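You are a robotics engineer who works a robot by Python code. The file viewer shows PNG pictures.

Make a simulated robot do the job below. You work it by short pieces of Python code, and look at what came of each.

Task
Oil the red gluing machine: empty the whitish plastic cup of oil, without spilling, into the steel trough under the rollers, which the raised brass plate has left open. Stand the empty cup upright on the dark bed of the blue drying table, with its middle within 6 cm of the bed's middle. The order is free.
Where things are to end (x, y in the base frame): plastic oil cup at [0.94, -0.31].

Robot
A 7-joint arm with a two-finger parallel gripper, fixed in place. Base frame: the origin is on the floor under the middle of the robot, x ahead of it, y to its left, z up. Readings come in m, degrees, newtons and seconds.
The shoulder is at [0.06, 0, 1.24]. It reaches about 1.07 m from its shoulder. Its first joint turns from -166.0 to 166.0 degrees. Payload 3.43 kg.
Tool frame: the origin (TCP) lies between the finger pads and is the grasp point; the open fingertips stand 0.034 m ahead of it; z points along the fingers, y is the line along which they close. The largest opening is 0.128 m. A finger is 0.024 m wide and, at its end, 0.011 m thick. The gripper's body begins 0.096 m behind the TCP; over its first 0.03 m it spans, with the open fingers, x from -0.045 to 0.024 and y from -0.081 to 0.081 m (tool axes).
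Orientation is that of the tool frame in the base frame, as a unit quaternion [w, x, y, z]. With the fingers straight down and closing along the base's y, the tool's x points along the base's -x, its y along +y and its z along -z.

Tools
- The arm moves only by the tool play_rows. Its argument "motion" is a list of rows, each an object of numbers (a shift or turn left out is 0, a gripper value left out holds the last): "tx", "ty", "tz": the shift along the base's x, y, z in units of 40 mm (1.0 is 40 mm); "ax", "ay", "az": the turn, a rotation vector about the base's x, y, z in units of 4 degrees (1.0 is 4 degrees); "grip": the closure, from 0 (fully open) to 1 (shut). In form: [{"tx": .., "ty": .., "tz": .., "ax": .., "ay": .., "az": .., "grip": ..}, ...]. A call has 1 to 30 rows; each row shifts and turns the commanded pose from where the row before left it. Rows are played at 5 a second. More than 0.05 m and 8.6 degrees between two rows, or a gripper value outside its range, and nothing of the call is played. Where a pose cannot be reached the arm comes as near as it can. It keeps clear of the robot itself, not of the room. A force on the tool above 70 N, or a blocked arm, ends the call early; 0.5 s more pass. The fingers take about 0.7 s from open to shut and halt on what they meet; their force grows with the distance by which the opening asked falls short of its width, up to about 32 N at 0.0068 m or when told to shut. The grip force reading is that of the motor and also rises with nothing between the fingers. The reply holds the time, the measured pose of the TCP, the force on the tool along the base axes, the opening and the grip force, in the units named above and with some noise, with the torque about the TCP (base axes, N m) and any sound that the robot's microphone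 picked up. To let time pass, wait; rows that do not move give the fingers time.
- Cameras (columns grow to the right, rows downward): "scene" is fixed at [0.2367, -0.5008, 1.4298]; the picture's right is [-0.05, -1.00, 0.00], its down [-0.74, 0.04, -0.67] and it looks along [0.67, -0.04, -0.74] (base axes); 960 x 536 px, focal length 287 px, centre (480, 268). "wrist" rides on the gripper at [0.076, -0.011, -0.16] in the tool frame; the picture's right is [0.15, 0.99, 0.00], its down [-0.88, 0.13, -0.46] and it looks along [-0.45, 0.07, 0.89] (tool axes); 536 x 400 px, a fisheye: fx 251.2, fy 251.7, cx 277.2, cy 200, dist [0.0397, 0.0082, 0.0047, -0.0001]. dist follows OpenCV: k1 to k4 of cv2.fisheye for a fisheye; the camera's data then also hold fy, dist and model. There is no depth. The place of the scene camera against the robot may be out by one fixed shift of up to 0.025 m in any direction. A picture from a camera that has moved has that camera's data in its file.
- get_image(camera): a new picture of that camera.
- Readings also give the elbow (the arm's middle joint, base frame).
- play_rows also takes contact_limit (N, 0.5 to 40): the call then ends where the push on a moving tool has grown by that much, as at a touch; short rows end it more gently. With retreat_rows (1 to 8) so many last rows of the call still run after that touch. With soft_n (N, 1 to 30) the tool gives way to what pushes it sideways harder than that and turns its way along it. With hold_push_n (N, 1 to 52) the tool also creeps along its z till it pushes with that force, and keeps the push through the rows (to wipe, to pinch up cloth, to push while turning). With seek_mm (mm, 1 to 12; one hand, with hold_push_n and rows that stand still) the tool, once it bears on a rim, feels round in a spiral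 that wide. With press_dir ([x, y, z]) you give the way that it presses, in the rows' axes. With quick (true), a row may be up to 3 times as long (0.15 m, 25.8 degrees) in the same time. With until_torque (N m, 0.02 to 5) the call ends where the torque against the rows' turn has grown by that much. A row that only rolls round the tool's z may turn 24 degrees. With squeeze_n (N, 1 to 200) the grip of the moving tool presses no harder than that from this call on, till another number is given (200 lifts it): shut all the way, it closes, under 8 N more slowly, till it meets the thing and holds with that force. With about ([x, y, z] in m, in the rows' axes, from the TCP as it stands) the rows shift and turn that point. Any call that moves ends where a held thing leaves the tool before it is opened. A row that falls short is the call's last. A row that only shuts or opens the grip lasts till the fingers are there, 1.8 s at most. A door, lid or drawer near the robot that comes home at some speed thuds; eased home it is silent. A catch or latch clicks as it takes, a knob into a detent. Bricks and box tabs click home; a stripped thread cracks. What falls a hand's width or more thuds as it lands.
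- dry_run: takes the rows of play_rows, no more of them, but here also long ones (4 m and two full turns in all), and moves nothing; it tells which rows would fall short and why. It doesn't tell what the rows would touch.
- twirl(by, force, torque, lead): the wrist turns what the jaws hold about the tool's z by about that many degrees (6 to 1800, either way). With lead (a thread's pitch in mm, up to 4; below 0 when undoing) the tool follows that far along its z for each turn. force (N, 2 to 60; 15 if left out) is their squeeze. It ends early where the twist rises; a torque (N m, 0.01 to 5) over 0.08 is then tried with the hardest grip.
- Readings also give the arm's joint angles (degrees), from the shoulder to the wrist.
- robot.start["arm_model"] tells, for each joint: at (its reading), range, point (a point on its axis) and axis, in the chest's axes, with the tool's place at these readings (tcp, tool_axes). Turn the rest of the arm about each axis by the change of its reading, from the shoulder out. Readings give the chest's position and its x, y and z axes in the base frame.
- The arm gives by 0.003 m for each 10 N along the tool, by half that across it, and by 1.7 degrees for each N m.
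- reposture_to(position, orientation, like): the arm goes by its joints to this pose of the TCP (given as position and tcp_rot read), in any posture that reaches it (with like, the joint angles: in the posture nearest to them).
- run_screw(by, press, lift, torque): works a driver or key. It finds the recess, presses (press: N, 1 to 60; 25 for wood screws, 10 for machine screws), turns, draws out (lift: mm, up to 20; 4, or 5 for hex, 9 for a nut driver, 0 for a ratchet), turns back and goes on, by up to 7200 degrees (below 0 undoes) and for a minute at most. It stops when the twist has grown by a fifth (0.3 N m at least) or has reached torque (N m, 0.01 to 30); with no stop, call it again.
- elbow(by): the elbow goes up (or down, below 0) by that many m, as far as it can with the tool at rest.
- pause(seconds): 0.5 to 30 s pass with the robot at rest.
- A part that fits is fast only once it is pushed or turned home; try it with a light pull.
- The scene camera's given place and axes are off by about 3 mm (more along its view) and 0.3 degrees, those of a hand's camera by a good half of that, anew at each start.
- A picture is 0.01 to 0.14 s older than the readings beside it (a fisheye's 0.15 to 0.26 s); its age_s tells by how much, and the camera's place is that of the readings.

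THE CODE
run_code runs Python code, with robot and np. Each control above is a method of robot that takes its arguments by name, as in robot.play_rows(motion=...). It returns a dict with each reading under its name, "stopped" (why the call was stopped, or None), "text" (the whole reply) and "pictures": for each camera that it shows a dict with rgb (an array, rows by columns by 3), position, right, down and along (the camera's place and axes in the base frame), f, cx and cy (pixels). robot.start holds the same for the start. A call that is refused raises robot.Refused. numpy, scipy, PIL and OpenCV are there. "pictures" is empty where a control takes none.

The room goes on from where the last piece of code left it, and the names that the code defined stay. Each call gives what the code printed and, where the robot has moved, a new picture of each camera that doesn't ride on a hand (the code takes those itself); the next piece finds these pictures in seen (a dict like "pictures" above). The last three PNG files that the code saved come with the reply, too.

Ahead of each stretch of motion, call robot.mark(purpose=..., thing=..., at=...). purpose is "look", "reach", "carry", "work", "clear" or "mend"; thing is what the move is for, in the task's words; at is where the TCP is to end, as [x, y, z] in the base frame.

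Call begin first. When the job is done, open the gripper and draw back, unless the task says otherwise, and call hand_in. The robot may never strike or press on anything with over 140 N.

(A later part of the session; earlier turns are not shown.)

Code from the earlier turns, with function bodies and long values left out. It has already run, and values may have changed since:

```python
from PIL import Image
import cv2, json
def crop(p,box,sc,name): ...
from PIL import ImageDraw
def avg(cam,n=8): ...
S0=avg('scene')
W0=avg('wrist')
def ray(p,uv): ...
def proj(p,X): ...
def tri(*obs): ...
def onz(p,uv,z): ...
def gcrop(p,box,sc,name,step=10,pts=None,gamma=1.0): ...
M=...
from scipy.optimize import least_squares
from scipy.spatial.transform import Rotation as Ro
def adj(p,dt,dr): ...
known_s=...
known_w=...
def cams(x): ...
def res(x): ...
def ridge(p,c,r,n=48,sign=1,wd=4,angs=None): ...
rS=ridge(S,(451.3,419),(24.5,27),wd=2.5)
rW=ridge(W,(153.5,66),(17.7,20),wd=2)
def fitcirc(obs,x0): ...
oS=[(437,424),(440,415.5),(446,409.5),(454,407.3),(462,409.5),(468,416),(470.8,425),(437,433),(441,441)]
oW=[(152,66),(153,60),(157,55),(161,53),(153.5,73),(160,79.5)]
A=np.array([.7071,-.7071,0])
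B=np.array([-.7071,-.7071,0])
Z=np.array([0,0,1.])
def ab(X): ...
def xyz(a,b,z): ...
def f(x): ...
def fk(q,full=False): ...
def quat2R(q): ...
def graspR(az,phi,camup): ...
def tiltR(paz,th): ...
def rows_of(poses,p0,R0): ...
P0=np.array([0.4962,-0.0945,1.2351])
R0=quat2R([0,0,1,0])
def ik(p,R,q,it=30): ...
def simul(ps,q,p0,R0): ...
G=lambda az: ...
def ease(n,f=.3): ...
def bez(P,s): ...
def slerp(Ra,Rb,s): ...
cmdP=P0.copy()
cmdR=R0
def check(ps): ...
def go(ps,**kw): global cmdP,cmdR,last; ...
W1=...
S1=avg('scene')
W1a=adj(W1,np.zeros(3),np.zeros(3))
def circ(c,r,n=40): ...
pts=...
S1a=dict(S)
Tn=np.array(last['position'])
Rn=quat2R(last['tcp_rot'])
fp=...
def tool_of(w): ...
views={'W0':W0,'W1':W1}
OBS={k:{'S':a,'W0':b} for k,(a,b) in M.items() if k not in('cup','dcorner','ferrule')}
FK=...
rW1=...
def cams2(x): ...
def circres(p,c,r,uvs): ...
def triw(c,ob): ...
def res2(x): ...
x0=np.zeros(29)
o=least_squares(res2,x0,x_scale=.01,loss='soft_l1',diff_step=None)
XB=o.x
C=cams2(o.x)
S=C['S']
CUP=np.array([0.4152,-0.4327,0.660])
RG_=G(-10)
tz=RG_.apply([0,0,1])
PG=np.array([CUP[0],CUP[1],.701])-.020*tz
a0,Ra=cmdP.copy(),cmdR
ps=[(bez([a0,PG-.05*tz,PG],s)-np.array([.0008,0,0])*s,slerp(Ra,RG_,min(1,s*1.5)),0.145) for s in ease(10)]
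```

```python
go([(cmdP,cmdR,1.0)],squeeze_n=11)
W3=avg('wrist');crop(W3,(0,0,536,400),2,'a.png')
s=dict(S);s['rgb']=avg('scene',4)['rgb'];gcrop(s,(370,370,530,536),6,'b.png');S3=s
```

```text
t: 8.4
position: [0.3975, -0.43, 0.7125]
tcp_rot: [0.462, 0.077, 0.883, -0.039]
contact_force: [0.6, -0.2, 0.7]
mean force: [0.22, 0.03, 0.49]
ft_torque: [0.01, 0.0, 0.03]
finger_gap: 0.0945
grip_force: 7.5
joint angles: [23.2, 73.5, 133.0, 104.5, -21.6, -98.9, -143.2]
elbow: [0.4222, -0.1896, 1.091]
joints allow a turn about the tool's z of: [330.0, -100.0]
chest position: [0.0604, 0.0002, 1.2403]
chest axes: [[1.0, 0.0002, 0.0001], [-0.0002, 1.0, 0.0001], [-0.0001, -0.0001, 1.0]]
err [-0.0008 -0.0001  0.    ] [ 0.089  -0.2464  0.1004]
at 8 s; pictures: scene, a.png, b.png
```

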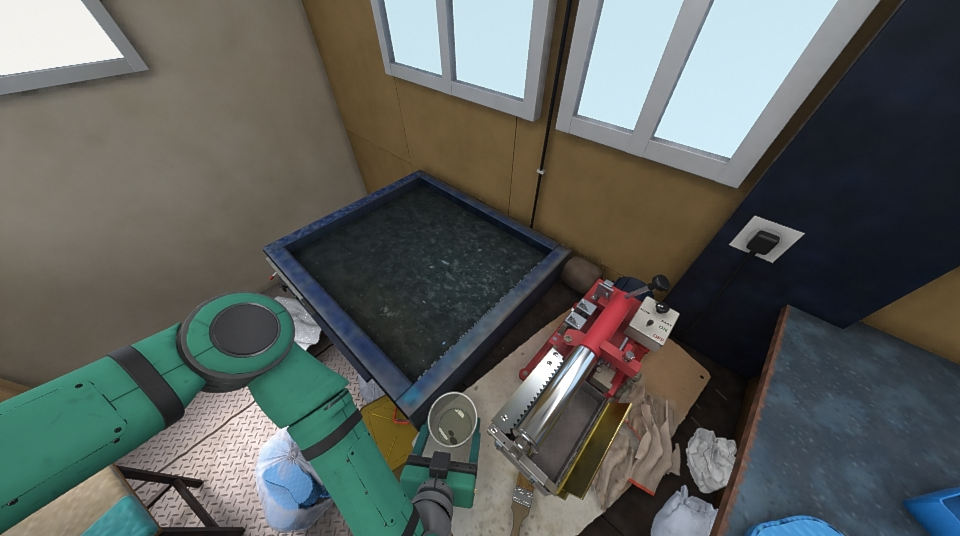

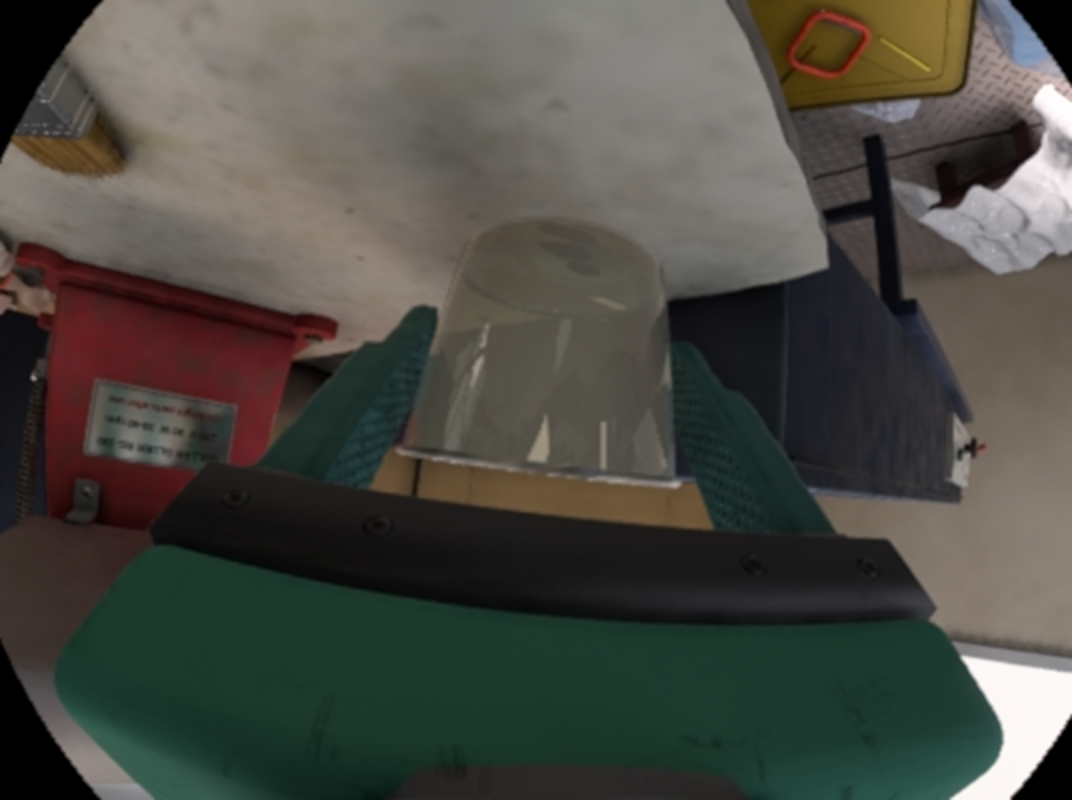

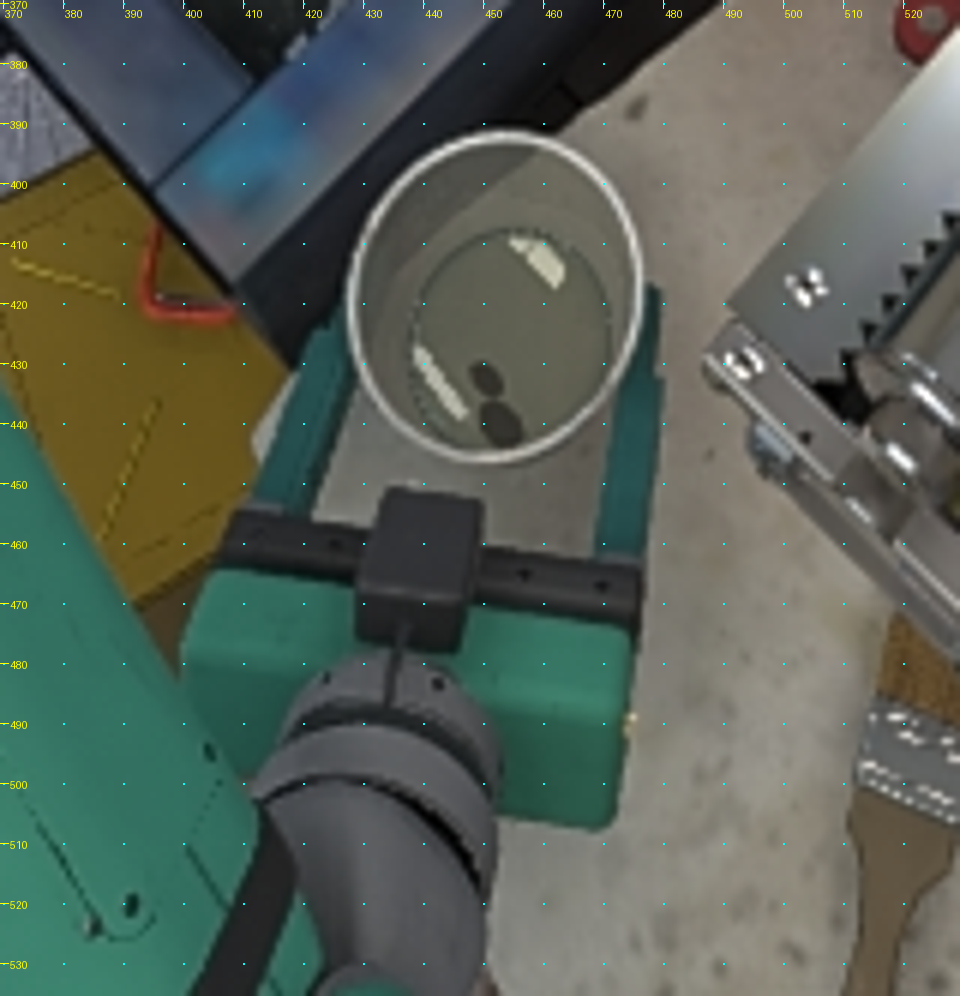

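```python
def ortho(p,z,name,ar=(.58,.92),br=(.06,.30),res=.0003,gamma=.8,pts=None):
    a=np.arange(ar[0],ar[1],res);b=np.arange(br[0],br[1],res);aa,bb=np.meshgrid(a,b)
    X=aa.reshape(-1,1)*A+bb.reshape(-1,1)*B+z*Z;uv=proj(p,X).astype(np.float32)
    im=cv2.remap((255*(p['rgb']/255.)**gamma).astype(np.uint8),uv[:,0].reshape(aa.shape),uv[:,1].reshape(aa.shape),cv2.INTER_CUBIC)
    im=Image.fromarray(im);d=ImageDraw.Draw(im)
    for x in np.arange(ar[0],ar[1],.02):
        d.text(((x-ar[0])/res,0),'%.2f'%x,fill='yellow')
        for y in np.arange(br[0],br[1],.02): 
            u,v=(x-ar[0])/res,(y-br[0])/res;d.rectangle([u-1,v-1,u+1,v+1],fill='cyan')
    for y in np.arange(br[0],br[1],.02): d.text((0,(y-br[0])/res),'%.2f'%y,fill='yellow')
    im.save(name)
ortho(S,.86,'a.png');ortho(S,.91,'b.png')
sil=[(S,(515,427)),(S,(577,346)),(S,(538,446)),(S,(595,358)),(C['W0'],(27,91)),(C['W0'],(65.5,29.5)),(C['W0'],(38,99)),(C['W0'],(76,38))]
o=least_squares(f,[.16,.9,.02]);print('roller b,z,r',o.x,o.fun)
def ona(p,uv,a):
    o,d=ray(p,uv);return ab(o+d*(a-o@A)/(d@A))
print('trough corners',ona(C['W1'],(39.5,230),.61),ona(C['W1'],(37,277),.61))
for nm,a_,b_ in [('redarm',(641,364),(9.5,77)),('ctrlbox',(662,345),(2,101))]: print(nm,ab(tri((S,a_),(C['W0'],b_))[0]))
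print([ab(onz(S,(661,283),z)) for z in (.95,1.0,1.05)])
```

```text
roller b,z,r [0.1599 0.9085 0.018 ] [ 0.0034  0.0001  0.0027  0.001   0.0011 -0.0048 -0.0026 -0.0009]
trough corners [0.61   0.2319 0.8177] [0.61   0.2305 0.8573]
redarm [0.8515 0.2458 0.9271]
ctrlbox [0.9487 0.2636 0.8977]
[array([1.0462, 0.2038, 0.95  ]), array([0.989 , 0.2009, 1.    ]), array([0.9319, 0.1981, 1.05  ])]
at 8 s; pictures: a.png, b.png
```

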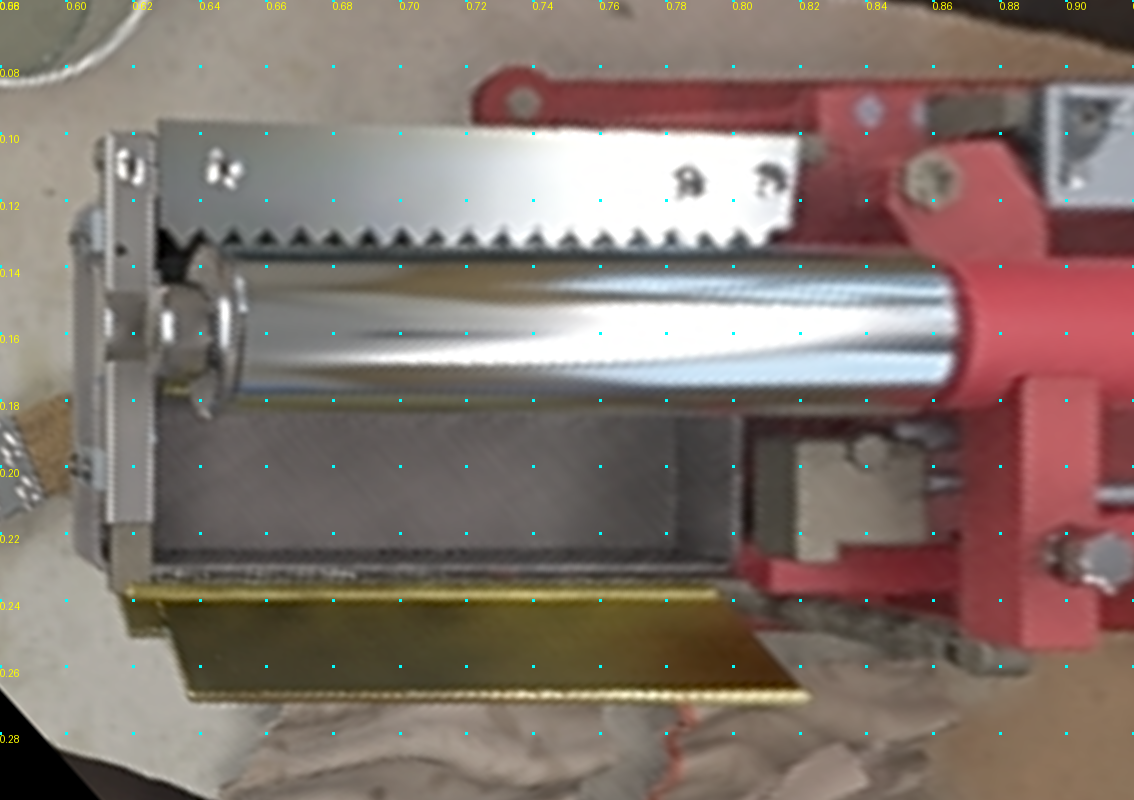

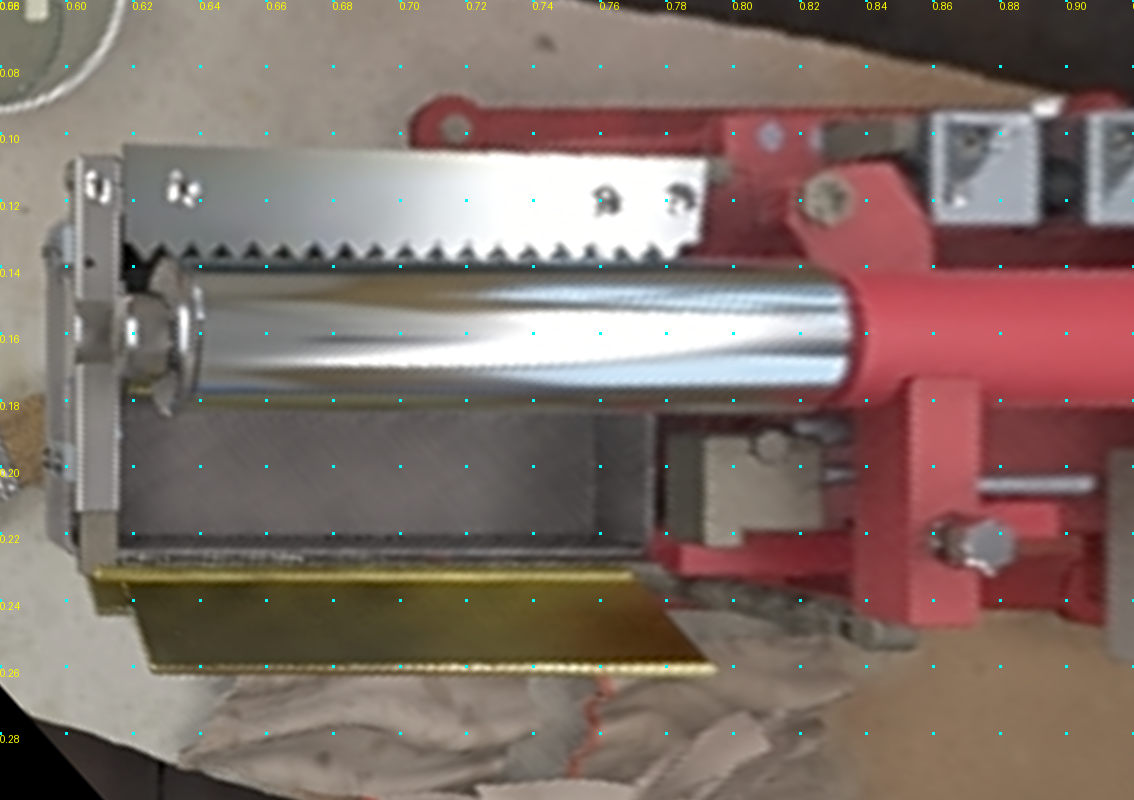

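```python
Tg=np.array([0.3977,-0.430,0.7123]);Rg=cmdR
cupB=Rg.inv().apply(CUP-Tg);cupB[1]=0;cupU=Rg.inv().apply(Z);print(cupB,cupU)
H=.0808
print('oil',fitcirc([(S,oS),(C['W0'],oW)],[.41,-.437,.68,.04]))
rng=np.random.default_rng(0);V=rng.uniform([-.053,-.053,0.002],[.053,.053,H],(400000,3));dv=.106**2*(H-.002)/len(V)*1e6
V=V[np.hypot(V[:,0],V[:,1])<.040+V[:,2]*.145]
print([(th,round(float(((-V[:,0]*np.sin(np.radians(th))+V[:,2]*np.cos(np.radians(th)))<(-.0517*np.sin(np.radians(th))+H*np.cos(np.radians(th)))).sum()*dv),1)) for th in range(45,90,5)])
def boxpts(x,y,z,st=.005): return np.array(np.meshgrid(*[np.linspace(u[0],u[1],max(2,int(abs(u[1]-u[0])/st)+1)) for u in(x,y,z)])).reshape(3,-1).T
hand=np.vstack([boxpts((-.013,.013),(s*.048,s*.059),(0.003,.034)) for s in(1,-1)]+[boxpts((-.015,.015),(s*.048,s*.066),(-.096,0.003)) for s in(1,-1)]+[boxpts((-.024,.024),(-.075,.075),(-.126,-.096),.008),boxpts((-.045,0),(-.02,.02),(-.14,-.096),.008),boxpts((-.032,.032),(-.082,.082),(-.18,-.115),.008),boxpts((-.045,.045),(-.045,.045),(-.30,-.18),.01),boxpts((.03,.10),(-.04,.02),(-.19,-.145),.01)])
cupw=np.vstack([circ([0,0,h],.0422+h*.135,60) for h in np.linspace(0,H,14)]+[circ([0,0,H+d],.0548,90) for d in(-.002,.002)])
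cupt=cupB+Rg.inv().apply(cupw)
def dbox(P,lo,hi): return np.linalg.norm(np.maximum(0,np.maximum(np.array(lo)-P,P-np.array(hi))),axis=1)
def clear(X):
    P=ab(X);D={}
    def cyl(a0,a1,b,z,r): return np.hypot(np.maximum(0,np.maximum(a0-P[:,0],P[:,0]-a1)),np.maximum(0,np.hypot(P[:,1]-b,P[:,2]-z)-r))
    D['roller']=cyl(.615,1.0,.161,.911,.022);D['flange']=cyl(.625,.64,.161,.911,.026)
    D['plate']=np.min([cyl(.62,.797,.237+.024*t,.865+.046*t,.002) for t in np.linspace(0,1,10)],0)
    D['trough']=dbox(P,(.604,.096,.81),(.82,.235,.876));D['body']=dbox(P,(.81,.08,.66),(1.05,.27,.912));D['arm']=dbox(P,(.835,.17,.66),(.87,.25,.944));D['ctl']=dbox(P,(.9,.08,.66),(1.05,.28,.96));D['lever']=dbox(P,(.92,.15,.66),(1.05,.22,1.05))
    D['dry']=dbox(P,(.538,-.86,0),(1.24,-.059,.74))
    k=min(D,key=lambda k:D[k].min());return round(float(D[k].min()),4),k
def pourpose(lip,th,haz,paz=135):
    Rt=tiltR(paz,th);R=Rt*G(haz);p=np.array([np.cos(np.radians(paz)),np.sin(np.radians(paz)),0])
    return np.array(lip)-Rt.apply(p*.053)-R.apply(cupB+H*cupU),R
for haz in (-135,-150,-165,-180,-195):
    out=[]
    for th in (45,55,65,75,85,95,105):
        for z in np.arange(.88,1.05,.002):
            p,R=pourpose(xyz(.73,.207,z),th,haz);ch=clear(p+R.apply(hand));cc=clear(p+R.apply(cupt))
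            if min(ch[0],cc[0])>.010: out.append((th,round(float(z),3),'h' if ch[0]<cc[0] else 'c',min(ch,cc)[1]));break
    print(haz,out)
```

```text
[0.0327 0.     0.0445] [-0.8192  0.     -0.5736]
oil (array([ 0.4149, -0.4323,  0.6712,  0.0403]), np.float64(0.0007998096466688048))
[(45, 173.9), (50, 134.0), (55, 99.7), (60, 71.0), (65, 46.8), (70, 27.2), (75, 11.7), (80, 1.6), (85, 0.0)]
-135 [(45, 0.98, 'c', 'roller'), (55, 0.972, 'h', 'roller'), (65, 0.968, 'h', 'roller'), (75, 0.964, 'h', 'roller'), (85, 0.96, 'h', 'roller'), (95, 0.958, 'h', 'roller'), (105, 0.96, 'h', 'roller')]
-150 [(45, 0.98, 'c', 'roller'), (55, 0.972, 'h', 'roller'), (65, 0.966, 'h', 'roller'), (75, 0.958, 'h', 'roller'), (85, 0.952, 'h', 'roller'), (95, 0.948, 'h', 'roller'), (105, 0.946, 'h', 'roller')]
-165 [(45, 0.98, 'c', 'roller'), (55, 0.972, 'h', 'roller'), (65, 0.962, 'h', 'roller'), (75, 0.952, 'h', 'roller'), (85, 0.946, 'h', 'roller'), (95, 0.942, 'h', 'roller'), (105, 0.94, 'h', 'roller')]
-180 [(45, 0.98, 'c', 'roller'), (55, 0.97, 'h', 'roller'), (65, 0.96, 'h', 'roller'), (75, 0.95, 'h', 'roller'), (85, 0.944, 'h', 'roller'), (95, 0.938, 'h', 'roller'), (105, 0.934, 'c', 'roller')]
-195 [(45, 0.98, 'c', 'roller'), (55, 0.968, 'c', 'roller'), (65, 0.954, 'c', 'roller'), (75, 0.946, 'h', 'roller'), (85, 0.938, 'h', 'roller'), (95, 0.932, 'c', 'roller'), (105, 0.934, 'c', 'roller')]
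at 8 s; pictures: none, as the robot has not moved
```

```python
HAZ=-150
PP,RP=pourpose(xyz(.73,.207,.992),45,HAZ);print(PP,ab(PP))
a0=cmdP.copy();L1=a0+xyz(-.02,-.003,.075)
ps=[(bez([a0,a0+[0,0,.03],L1],s),cmdR) for s in ease(6)]
print([(clear(p+R.apply(hand)),clear(p+R.apply(cupt))) for p,R in ps])
if check(ps):
    robot.mark(purpose='carry',thing='plastic oil cup',at=PP.tolist())
    go(ps)
    W4=avg('wrist',4)
    im=np.hstack([W3['rgb'][90:260,170:370],W4['rgb'][90:260,170:370]]);crop(im,(0,0,400,170),3,'a.png')
```

```text
[ 0.4249 -0.6935  1.0126] [0.7909 0.1899 1.0126]
[((0.0127, 'dry'), (0.0169, 'dry')), ((0.0125, 'dry'), (0.0204, 'dry')), ((0.012, 'dry'), (0.0219, 'dry')), ((0.0157, 'dry'), (0.0234, 'dry')), ((0.0166, 'trough'), (0.0248, 'dry')), ((0.0189, 'trough'), (0.0252, 'dry'))]
6 max step 0.018074759360798973 0.0
every row is in reach
t: 10.1
position: [0.3864, -0.4147, 0.7871]
tcp_rot: [0.46, 0.078, 0.884, -0.04]
contact_force: [-0.7, -0.2, -0.2]
ft_torque: [0.03, 0.05, 0.03]
finger_gap: 0.0936
grip_force: 9.5
joint angles: [20.4, 79.4, 129.7, 116.3, -25.3, -105.1, -142.9]
elbow: [0.4437, -0.1772, 1.1355]
joints allow a turn about the tool's z of: [330.0, -110.0]
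chest position: [0.0604, 0.0002, 1.2403]
chest axes: [[1.0, 0.0001, 0.0001], [-0.0001, 1.0, 0.0001], [-0.0001, -0.0001, 1.0]]
err [ 0.0002 -0.0011 -0.0004] [ 0.0628  0.013  -0.0539]
at 10 s; pictures: scene, a.png
```

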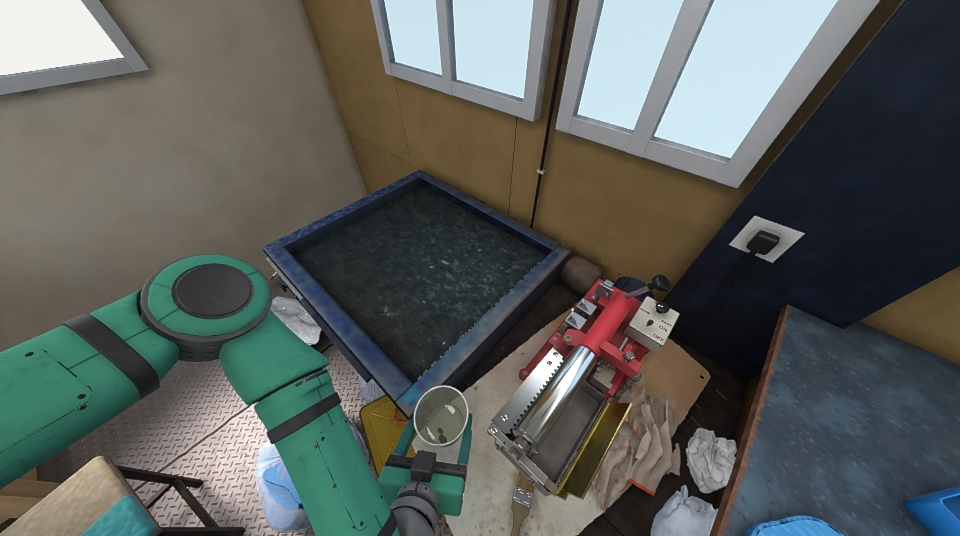

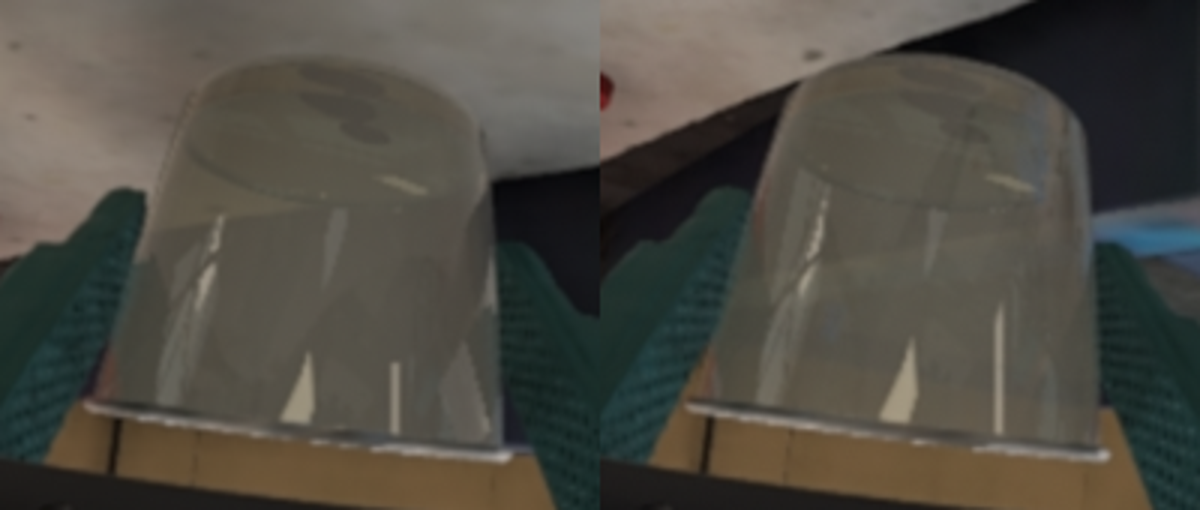

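```python
def sm(t): t=np.clip(t,0,1);return t*t*(3-2*t)
a0=cmdP.copy()
ps=[(bez([a0,xyz(.575,-.02,1.02),xyz(.70,.08,1.06),PP],s),tiltR(135,45*sm((s-.5)/.5))*G(-10+(HAZ+10)*(0.5*s+0.5*sm(s)))) for s in ease(30,.22)]
for p,R in ps[::2]: print(ab(p),clear(p+R.apply(hand)),clear(p+R.apply(cupt)))
simul(ps[2::3],np.array(last['joint angles']),cmdP,cmdR)
check(ps)
zs=lambda th:np.interp(th,[45,55,65,75,85,95,110],[.992,.977,.969,.961,.956,.952,.950])
print(robot.dry_run(motion=rows_of(ps[1::2]+[pourpose(xyz(.73,.207,zs(th)),th,HAZ) for th in range(55,116,10)],cmdP,cmdR))['text'])
```

```text
[0.5657 0.0188 0.7908] (0.0193, 'trough') (0.0252, 'dry')
[0.5673 0.0152 0.8151] (0.022, 'trough') (0.0321, 'dry')
[0.5722 0.0114 0.8545] (0.0241, 'trough') (0.0391, 'trough')
[0.5814 0.0109 0.8964] (0.0233, 'trough') (0.0433, 'trough')
[0.5941 0.0148 0.9326] (0.0358, 'trough') (0.0407, 'trough')
[0.6097 0.0226 0.9626] (0.0541, 'flange') (0.0447, 'trough')
[0.6277 0.0341 0.9866] (0.0529, 'flange') (0.0559, 'flange')
[0.6477 0.0487 1.0051] (0.0566, 'flange') (0.0496, 'flange')
[0.6693 0.0662 1.0182] (0.0597, 'flange') (0.046, 'roller')
[0.6919 0.0861 1.0264] (0.0593, 'flange') (0.0437, 'roller')
[0.7152 0.108  1.03  ] (0.0525, 'roller') (0.0385, 'roller')
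[0.7387 0.1316 1.0292] (0.0407, 'roller') (0.0307, 'roller')
[0.7614 0.1559 1.0244] (0.0302, 'roller') (0.0239, 'roller')
[0.7796 0.1766 1.0179] (0.0262, 'roller') (0.0209, 'roller')
[0.7896 0.1884 1.0132] (0.0265, 'roller') (0.0208, 'roller')
[  19.   83.  129.  121.  -25. -104. -141.] 0.0 elbow [ 0.46 -0.17  1.16] wrist [0.39 0.12 0.96]
[  14.   92.  129.  129.  -23.  -97. -136.] 0.0 elbow [ 0.47 -0.14  1.23] wrist [0.38 0.08 1.02]
[   8.  103.  128.  135.  -17.  -80. -127.] 0.0 elbow [ 0.48 -0.09  1.31] wrist [0.39 0.03 1.08]
[   1.  112.  127.  134.   -9.  -55. -120.] 0.0 elbow [ 0.47 -0.04  1.38] wrist [ 0.42 -0.02  1.12]
[  -4.  115.  125.  126.    0.  -27. -115.] 0.0 elbow [ 0.46 -0.01  1.4 ] wrist [ 0.48 -0.07  1.15]
[  -6.  108.  118.  114.   14.   -4. -107.] 0.0 elbow [0.48 0.01 1.36] wrist [ 0.55 -0.09  1.15]
[ -4.  98. 110. 102.  27.  12. -93.] 0.0 elbow [ 0.49 -0.01  1.28] wrist [ 0.61 -0.09  1.15]
[  2.  92. 105.  91.  36.  23. -78.] 0.0 elbow [ 0.49 -0.06  1.25] wrist [ 0.67 -0.06  1.15]
[  9.  91. 104.  82.  40.  30. -69.] 0.0 elbow [ 0.48 -0.11  1.24] wrist [ 0.71 -0.02  1.15]
[ 12.  91. 104.  78.  40.  33. -68.] 0.0 elbow [ 0.48 -0.13  1.24] wrist [ 0.73 -0.01  1.15]
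30 max step 0.021790664615966206 8.087759994565522
every row is in reach
every row is in reach
at 10 s; pictures: scene
```

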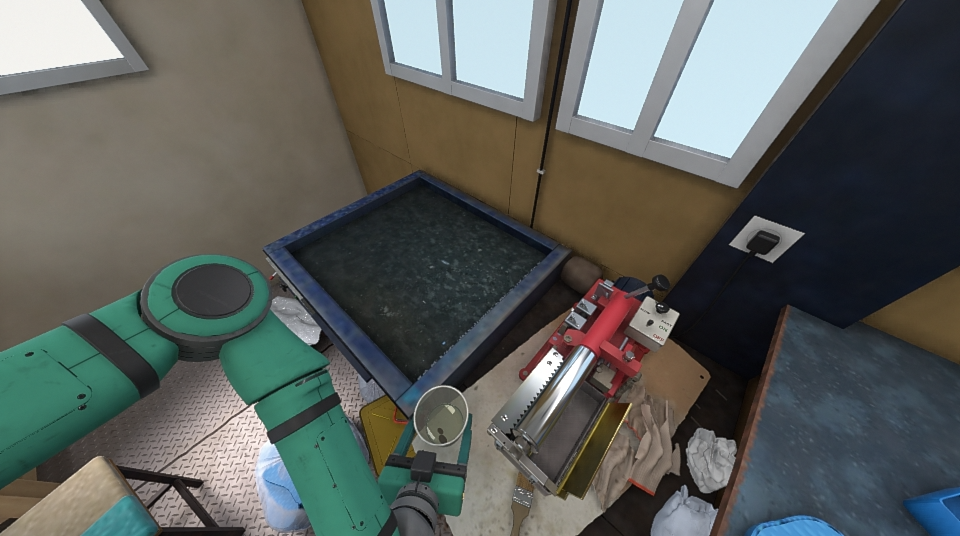

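```python
robot.mark(purpose='carry',thing='plastic oil cup',at=PP.tolist())
go(ps)
def wcam(w):
    Cm=np.c_[w['right'],w['down'],w['along']];return adj(w,Cm@XB[6:9],Cm@XB[9:12])
def look(n=4):
    w=avg('wrist',n);s=dict(S);s['rgb']=avg('scene',n)['rgb'];return s,w
S5,W5=look()
T_,R_=tool_of(W5)
rimt=cupB+Rg.inv().apply(circ([0,0,H],.0529,36))
gcrop(S5,(480,290,680,510),5,'a.png',pts=[(T_+R_.apply(rimt),'red')])
mach=[(np.array([xyz(a,.237,.865) for a in np.arange(.617,.792,.01)]+[xyz(a,.261,.91) for a in np.arange(.626,.795,.01)]),'lime'),(T_+R_.apply(rimt),'red')]
gcrop(wcam(W5),(70,0,470,300),3,'b.png',step=50,pts=mach)
```

```text
t: 16.6
position: [0.4244, -0.6927, 1.0116]
tcp_rot: [0.406, 0.879, 0.063, -0.242]
contact_force: [0.2, 1.1, -0.3]
ft_torque: [0.0, 0.04, -0.02]
finger_gap: 0.0936
grip_force: 9.6
joint angles: [13.6, 95.0, 109.7, 77.7, 27.9, 29.5, -60.0]
elbow: [0.4725, -0.1391, 1.2646]
joints allow a turn about the tool's z of: [250.0, -160.0]
chest position: [0.0603, 0.0001, 1.2403]
chest axes: [[1.0, -0.0002, 0.0001], [0.0002, 1.0, 0.0001], [-0.0001, -0.0001, 1.0]]
err [-0.0005  0.0008 -0.001 ] [-0.0945  0.1622  0.4633]
at 17 s; pictures: scene, a.png, b.png
```

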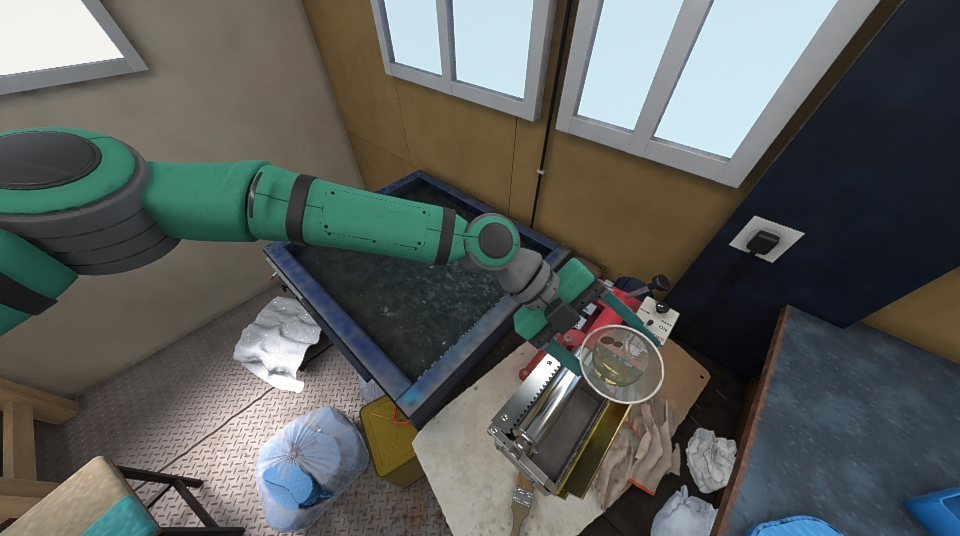

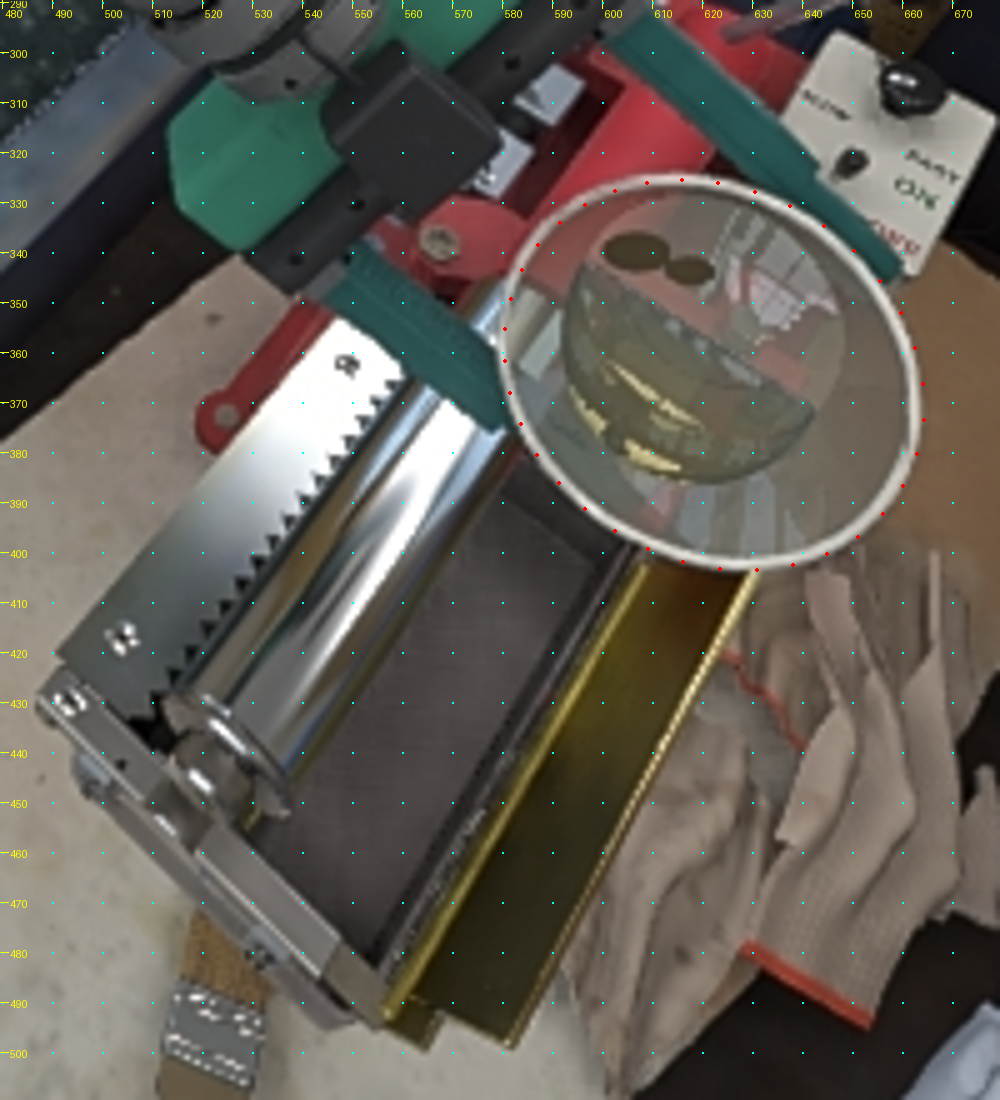

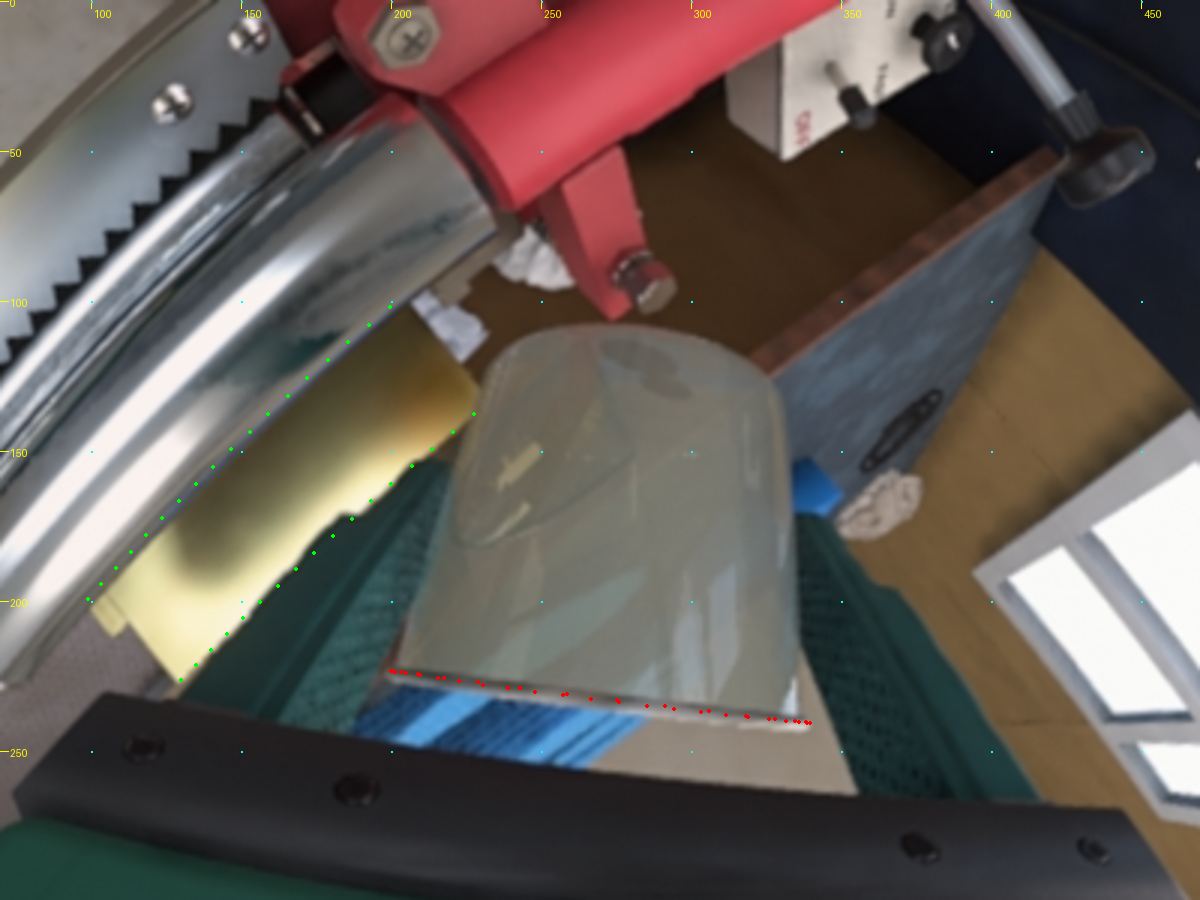

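```python
w=wcam(W5)
sil=[(S,(515,427)),(S,(577,346)),(S,(538,446)),(S,(595,358)),(w,(235,77)),(w,(200,103)),(w,(150,148)),(w,(100,201))]
o=least_squares(f,[.16,.9,.02]);print('roller b,z,r',o.x,o.fun)
print('bolt top',ab(tri((S,(629,354.5)),(w,(288.5,97.5)))[0]))
ths=[46.5,50,54,58,61,63,64.5,65.7,66.7,67.6,68.4,69.2,70,70.7,71.4,72.1,72.8,73.4,74]
LIP=lambda th:xyz(.73,.207,zs(th))
ps=[pourpose(LIP(th),th,HAZ) for th in ths]
print(min((clear(p+R.apply(hand))) for p,R in ps),min(clear(p+R.apply(cupt)) for p,R in ps))
if o.x[1]+o.x[2]<.937 and check(ps):
    robot.mark(purpose='work',thing='oil into the steel trough',at=ps[-1][0].tolist())
    go(ps)
    S6,W6=look(2)
    gcrop(S6,(480,290,680,510),5,'a.png',step=50)
    gcrop(wcam(W6),(70,0,470,300),3,'b.png',step=50)
```

```text
roller b,z,r [0.1599 0.9085 0.0197] [ 0.0017 -0.0017  0.0009 -0.0008  0.0005 -0.0005 -0.0003  0.0003]
bolt top [0.8538 0.2201 0.9408]
(0.0132, 'roller') (0.0192, 'roller')
19 max step 0.002758031052637492 4.000000000000012
every row is in reach
t: 20.7
position: [0.4128, -0.682, 1.0079]
tcp_rot: [0.558, 0.823, -0.057, -0.091]
contact_force: [0.4, -0.8, -0.1]
ft_torque: [0.02, -0.02, 0.0]
finger_gap: 0.0936
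grip_force: 9.9
joint angles: [6.4, 89.4, 108.7, 93.0, 41.3, 4.1, -43.9]
elbow: [0.4876, -0.0881, 1.2243]
joints allow a turn about the tool's z of: [250.0, -240.0]
chest position: [0.0607, 0.0002, 1.2403]
chest axes: [[1.0, -0.0002, 0.0001], [0.0002, 1.0, 0.0001], [-0.0001, -0.0001, 1.0]]
err [ 0.0003 -0.0009 -0.0014] [-0.0229  0.1844 -0.0784]
at 21 s; pictures: scene, a.png, b.png
```

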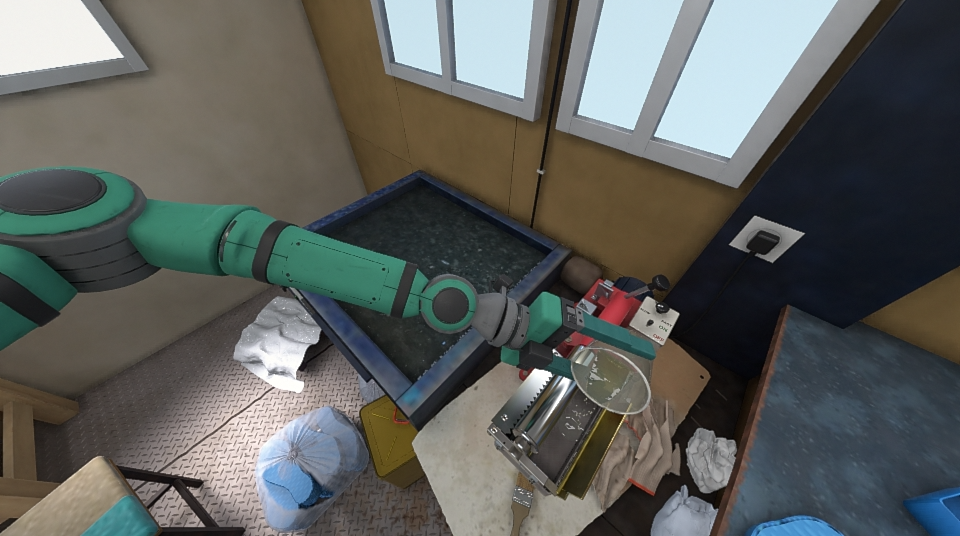

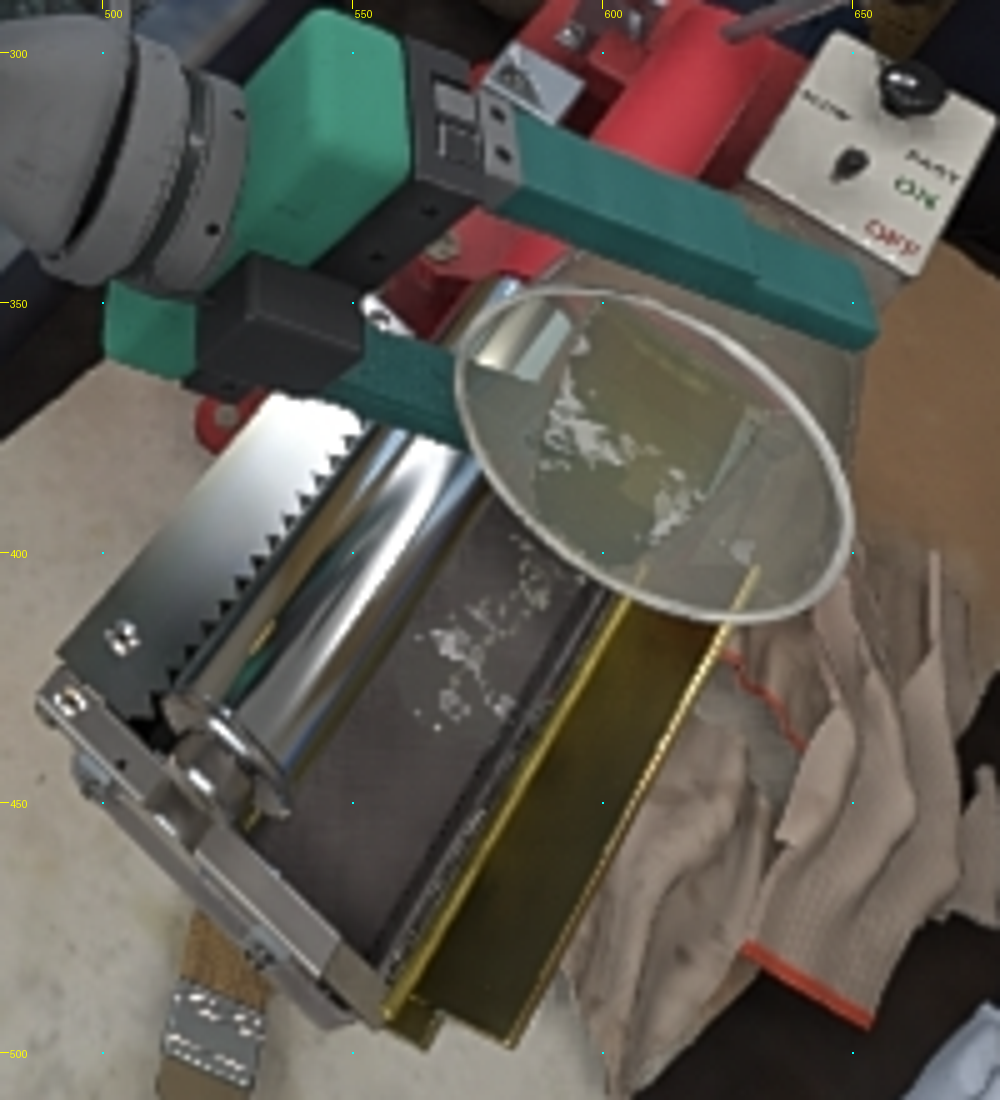

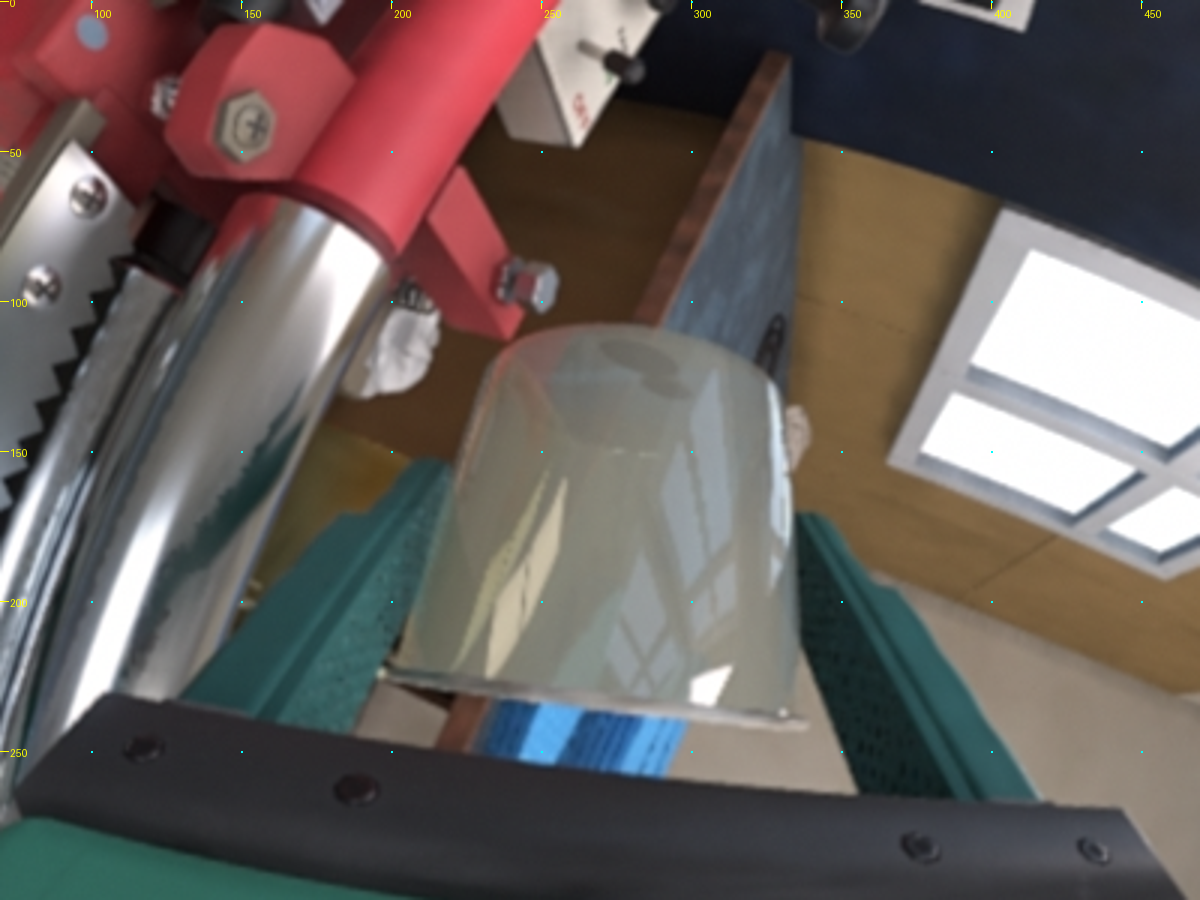

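```python
ths=list(74+.7*np.arange(1,16))+[85.5,86.8,88.5,90.5,93,96,99,102,105,108,110.5,112]
ps=[pourpose(LIP(th),th,HAZ) for th in ths]
print(min((clear(p+R.apply(hand))) for p,R in ps),min(clear(p+R.apply(cupt)) for p,R in ps))
if check(ps):
    robot.mark(purpose='work',thing='oil into the steel trough',at=ps[-1][0].tolist())
    go(ps)
    S7,W7=look(1)
    print(robot.pause(seconds=4)['text'])
    S8,W8=look(2)
    gcrop(S7,(480,290,680,510),5,'a.png',step=50)
    gcrop(S8,(480,290,680,510),5,'b.png',step=50)
    gcrop(wcam(W8),(70,0,470,300),3,'c.png',step=50)
```

```text
(0.0131, 'roller') (0.025, 'arm')
27 max step 0.0033188545387844593 3.0000000000000155
every row is in reach
t: 30.4
position: [0.3866, -0.6542, 1.0131]
tcp_rot: [0.704, 0.67, -0.203, 0.117]
contact_force: [0.1, -0.5, 0.3]
ft_torque: [0.01, 0.03, 0.01]
finger_gap: 0.0935
grip_force: 9.3
joint angles: [-2.9, 63.5, 97.7, 100.3, 81.7, -3.9, -28.1]
elbow: [0.4446, -0.0201, 1.0402]
joints allow a turn about the tool's z of: [230.0, -320.0]
chest position: [0.0605, 0.0002, 1.2403]
chest axes: [[1.0, 0.0001, 0.0001], [-0.0001, 1.0, 0.0001], [-0.0001, -0.0001, 1.0]]
err [ 0.0013 -0.0003 -0.001 ] [-0.0387  0.1102 -0.1081]
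t: 34.6
position: [0.3871, -0.6544, 1.0133]
tcp_rot: [0.704, 0.67, -0.203, 0.117]
contact_force: [1.1, -0.2, -0.8]
mean force: [0.03, 0.05, -0.06]
ft_torque: [0.02, 0.0, -0.01]
finger_gap: 0.0935
grip_force: 8.5
joint angles: [-2.9, 63.3, 97.4, 100.3, 81.9, -3.7, -28.1]
elbow: [0.4476, -0.0225, 1.0358]
chest position: [0.0607, 0.0002, 1.2403]
chest axes: [[1.0, -0.0002, 0.0001], [0.0002, 1.0, 0.0001], [-0.0001, -0.0001, 1.0]]
at 35 s; pictures: scene, a.png, b.png, c.png
```

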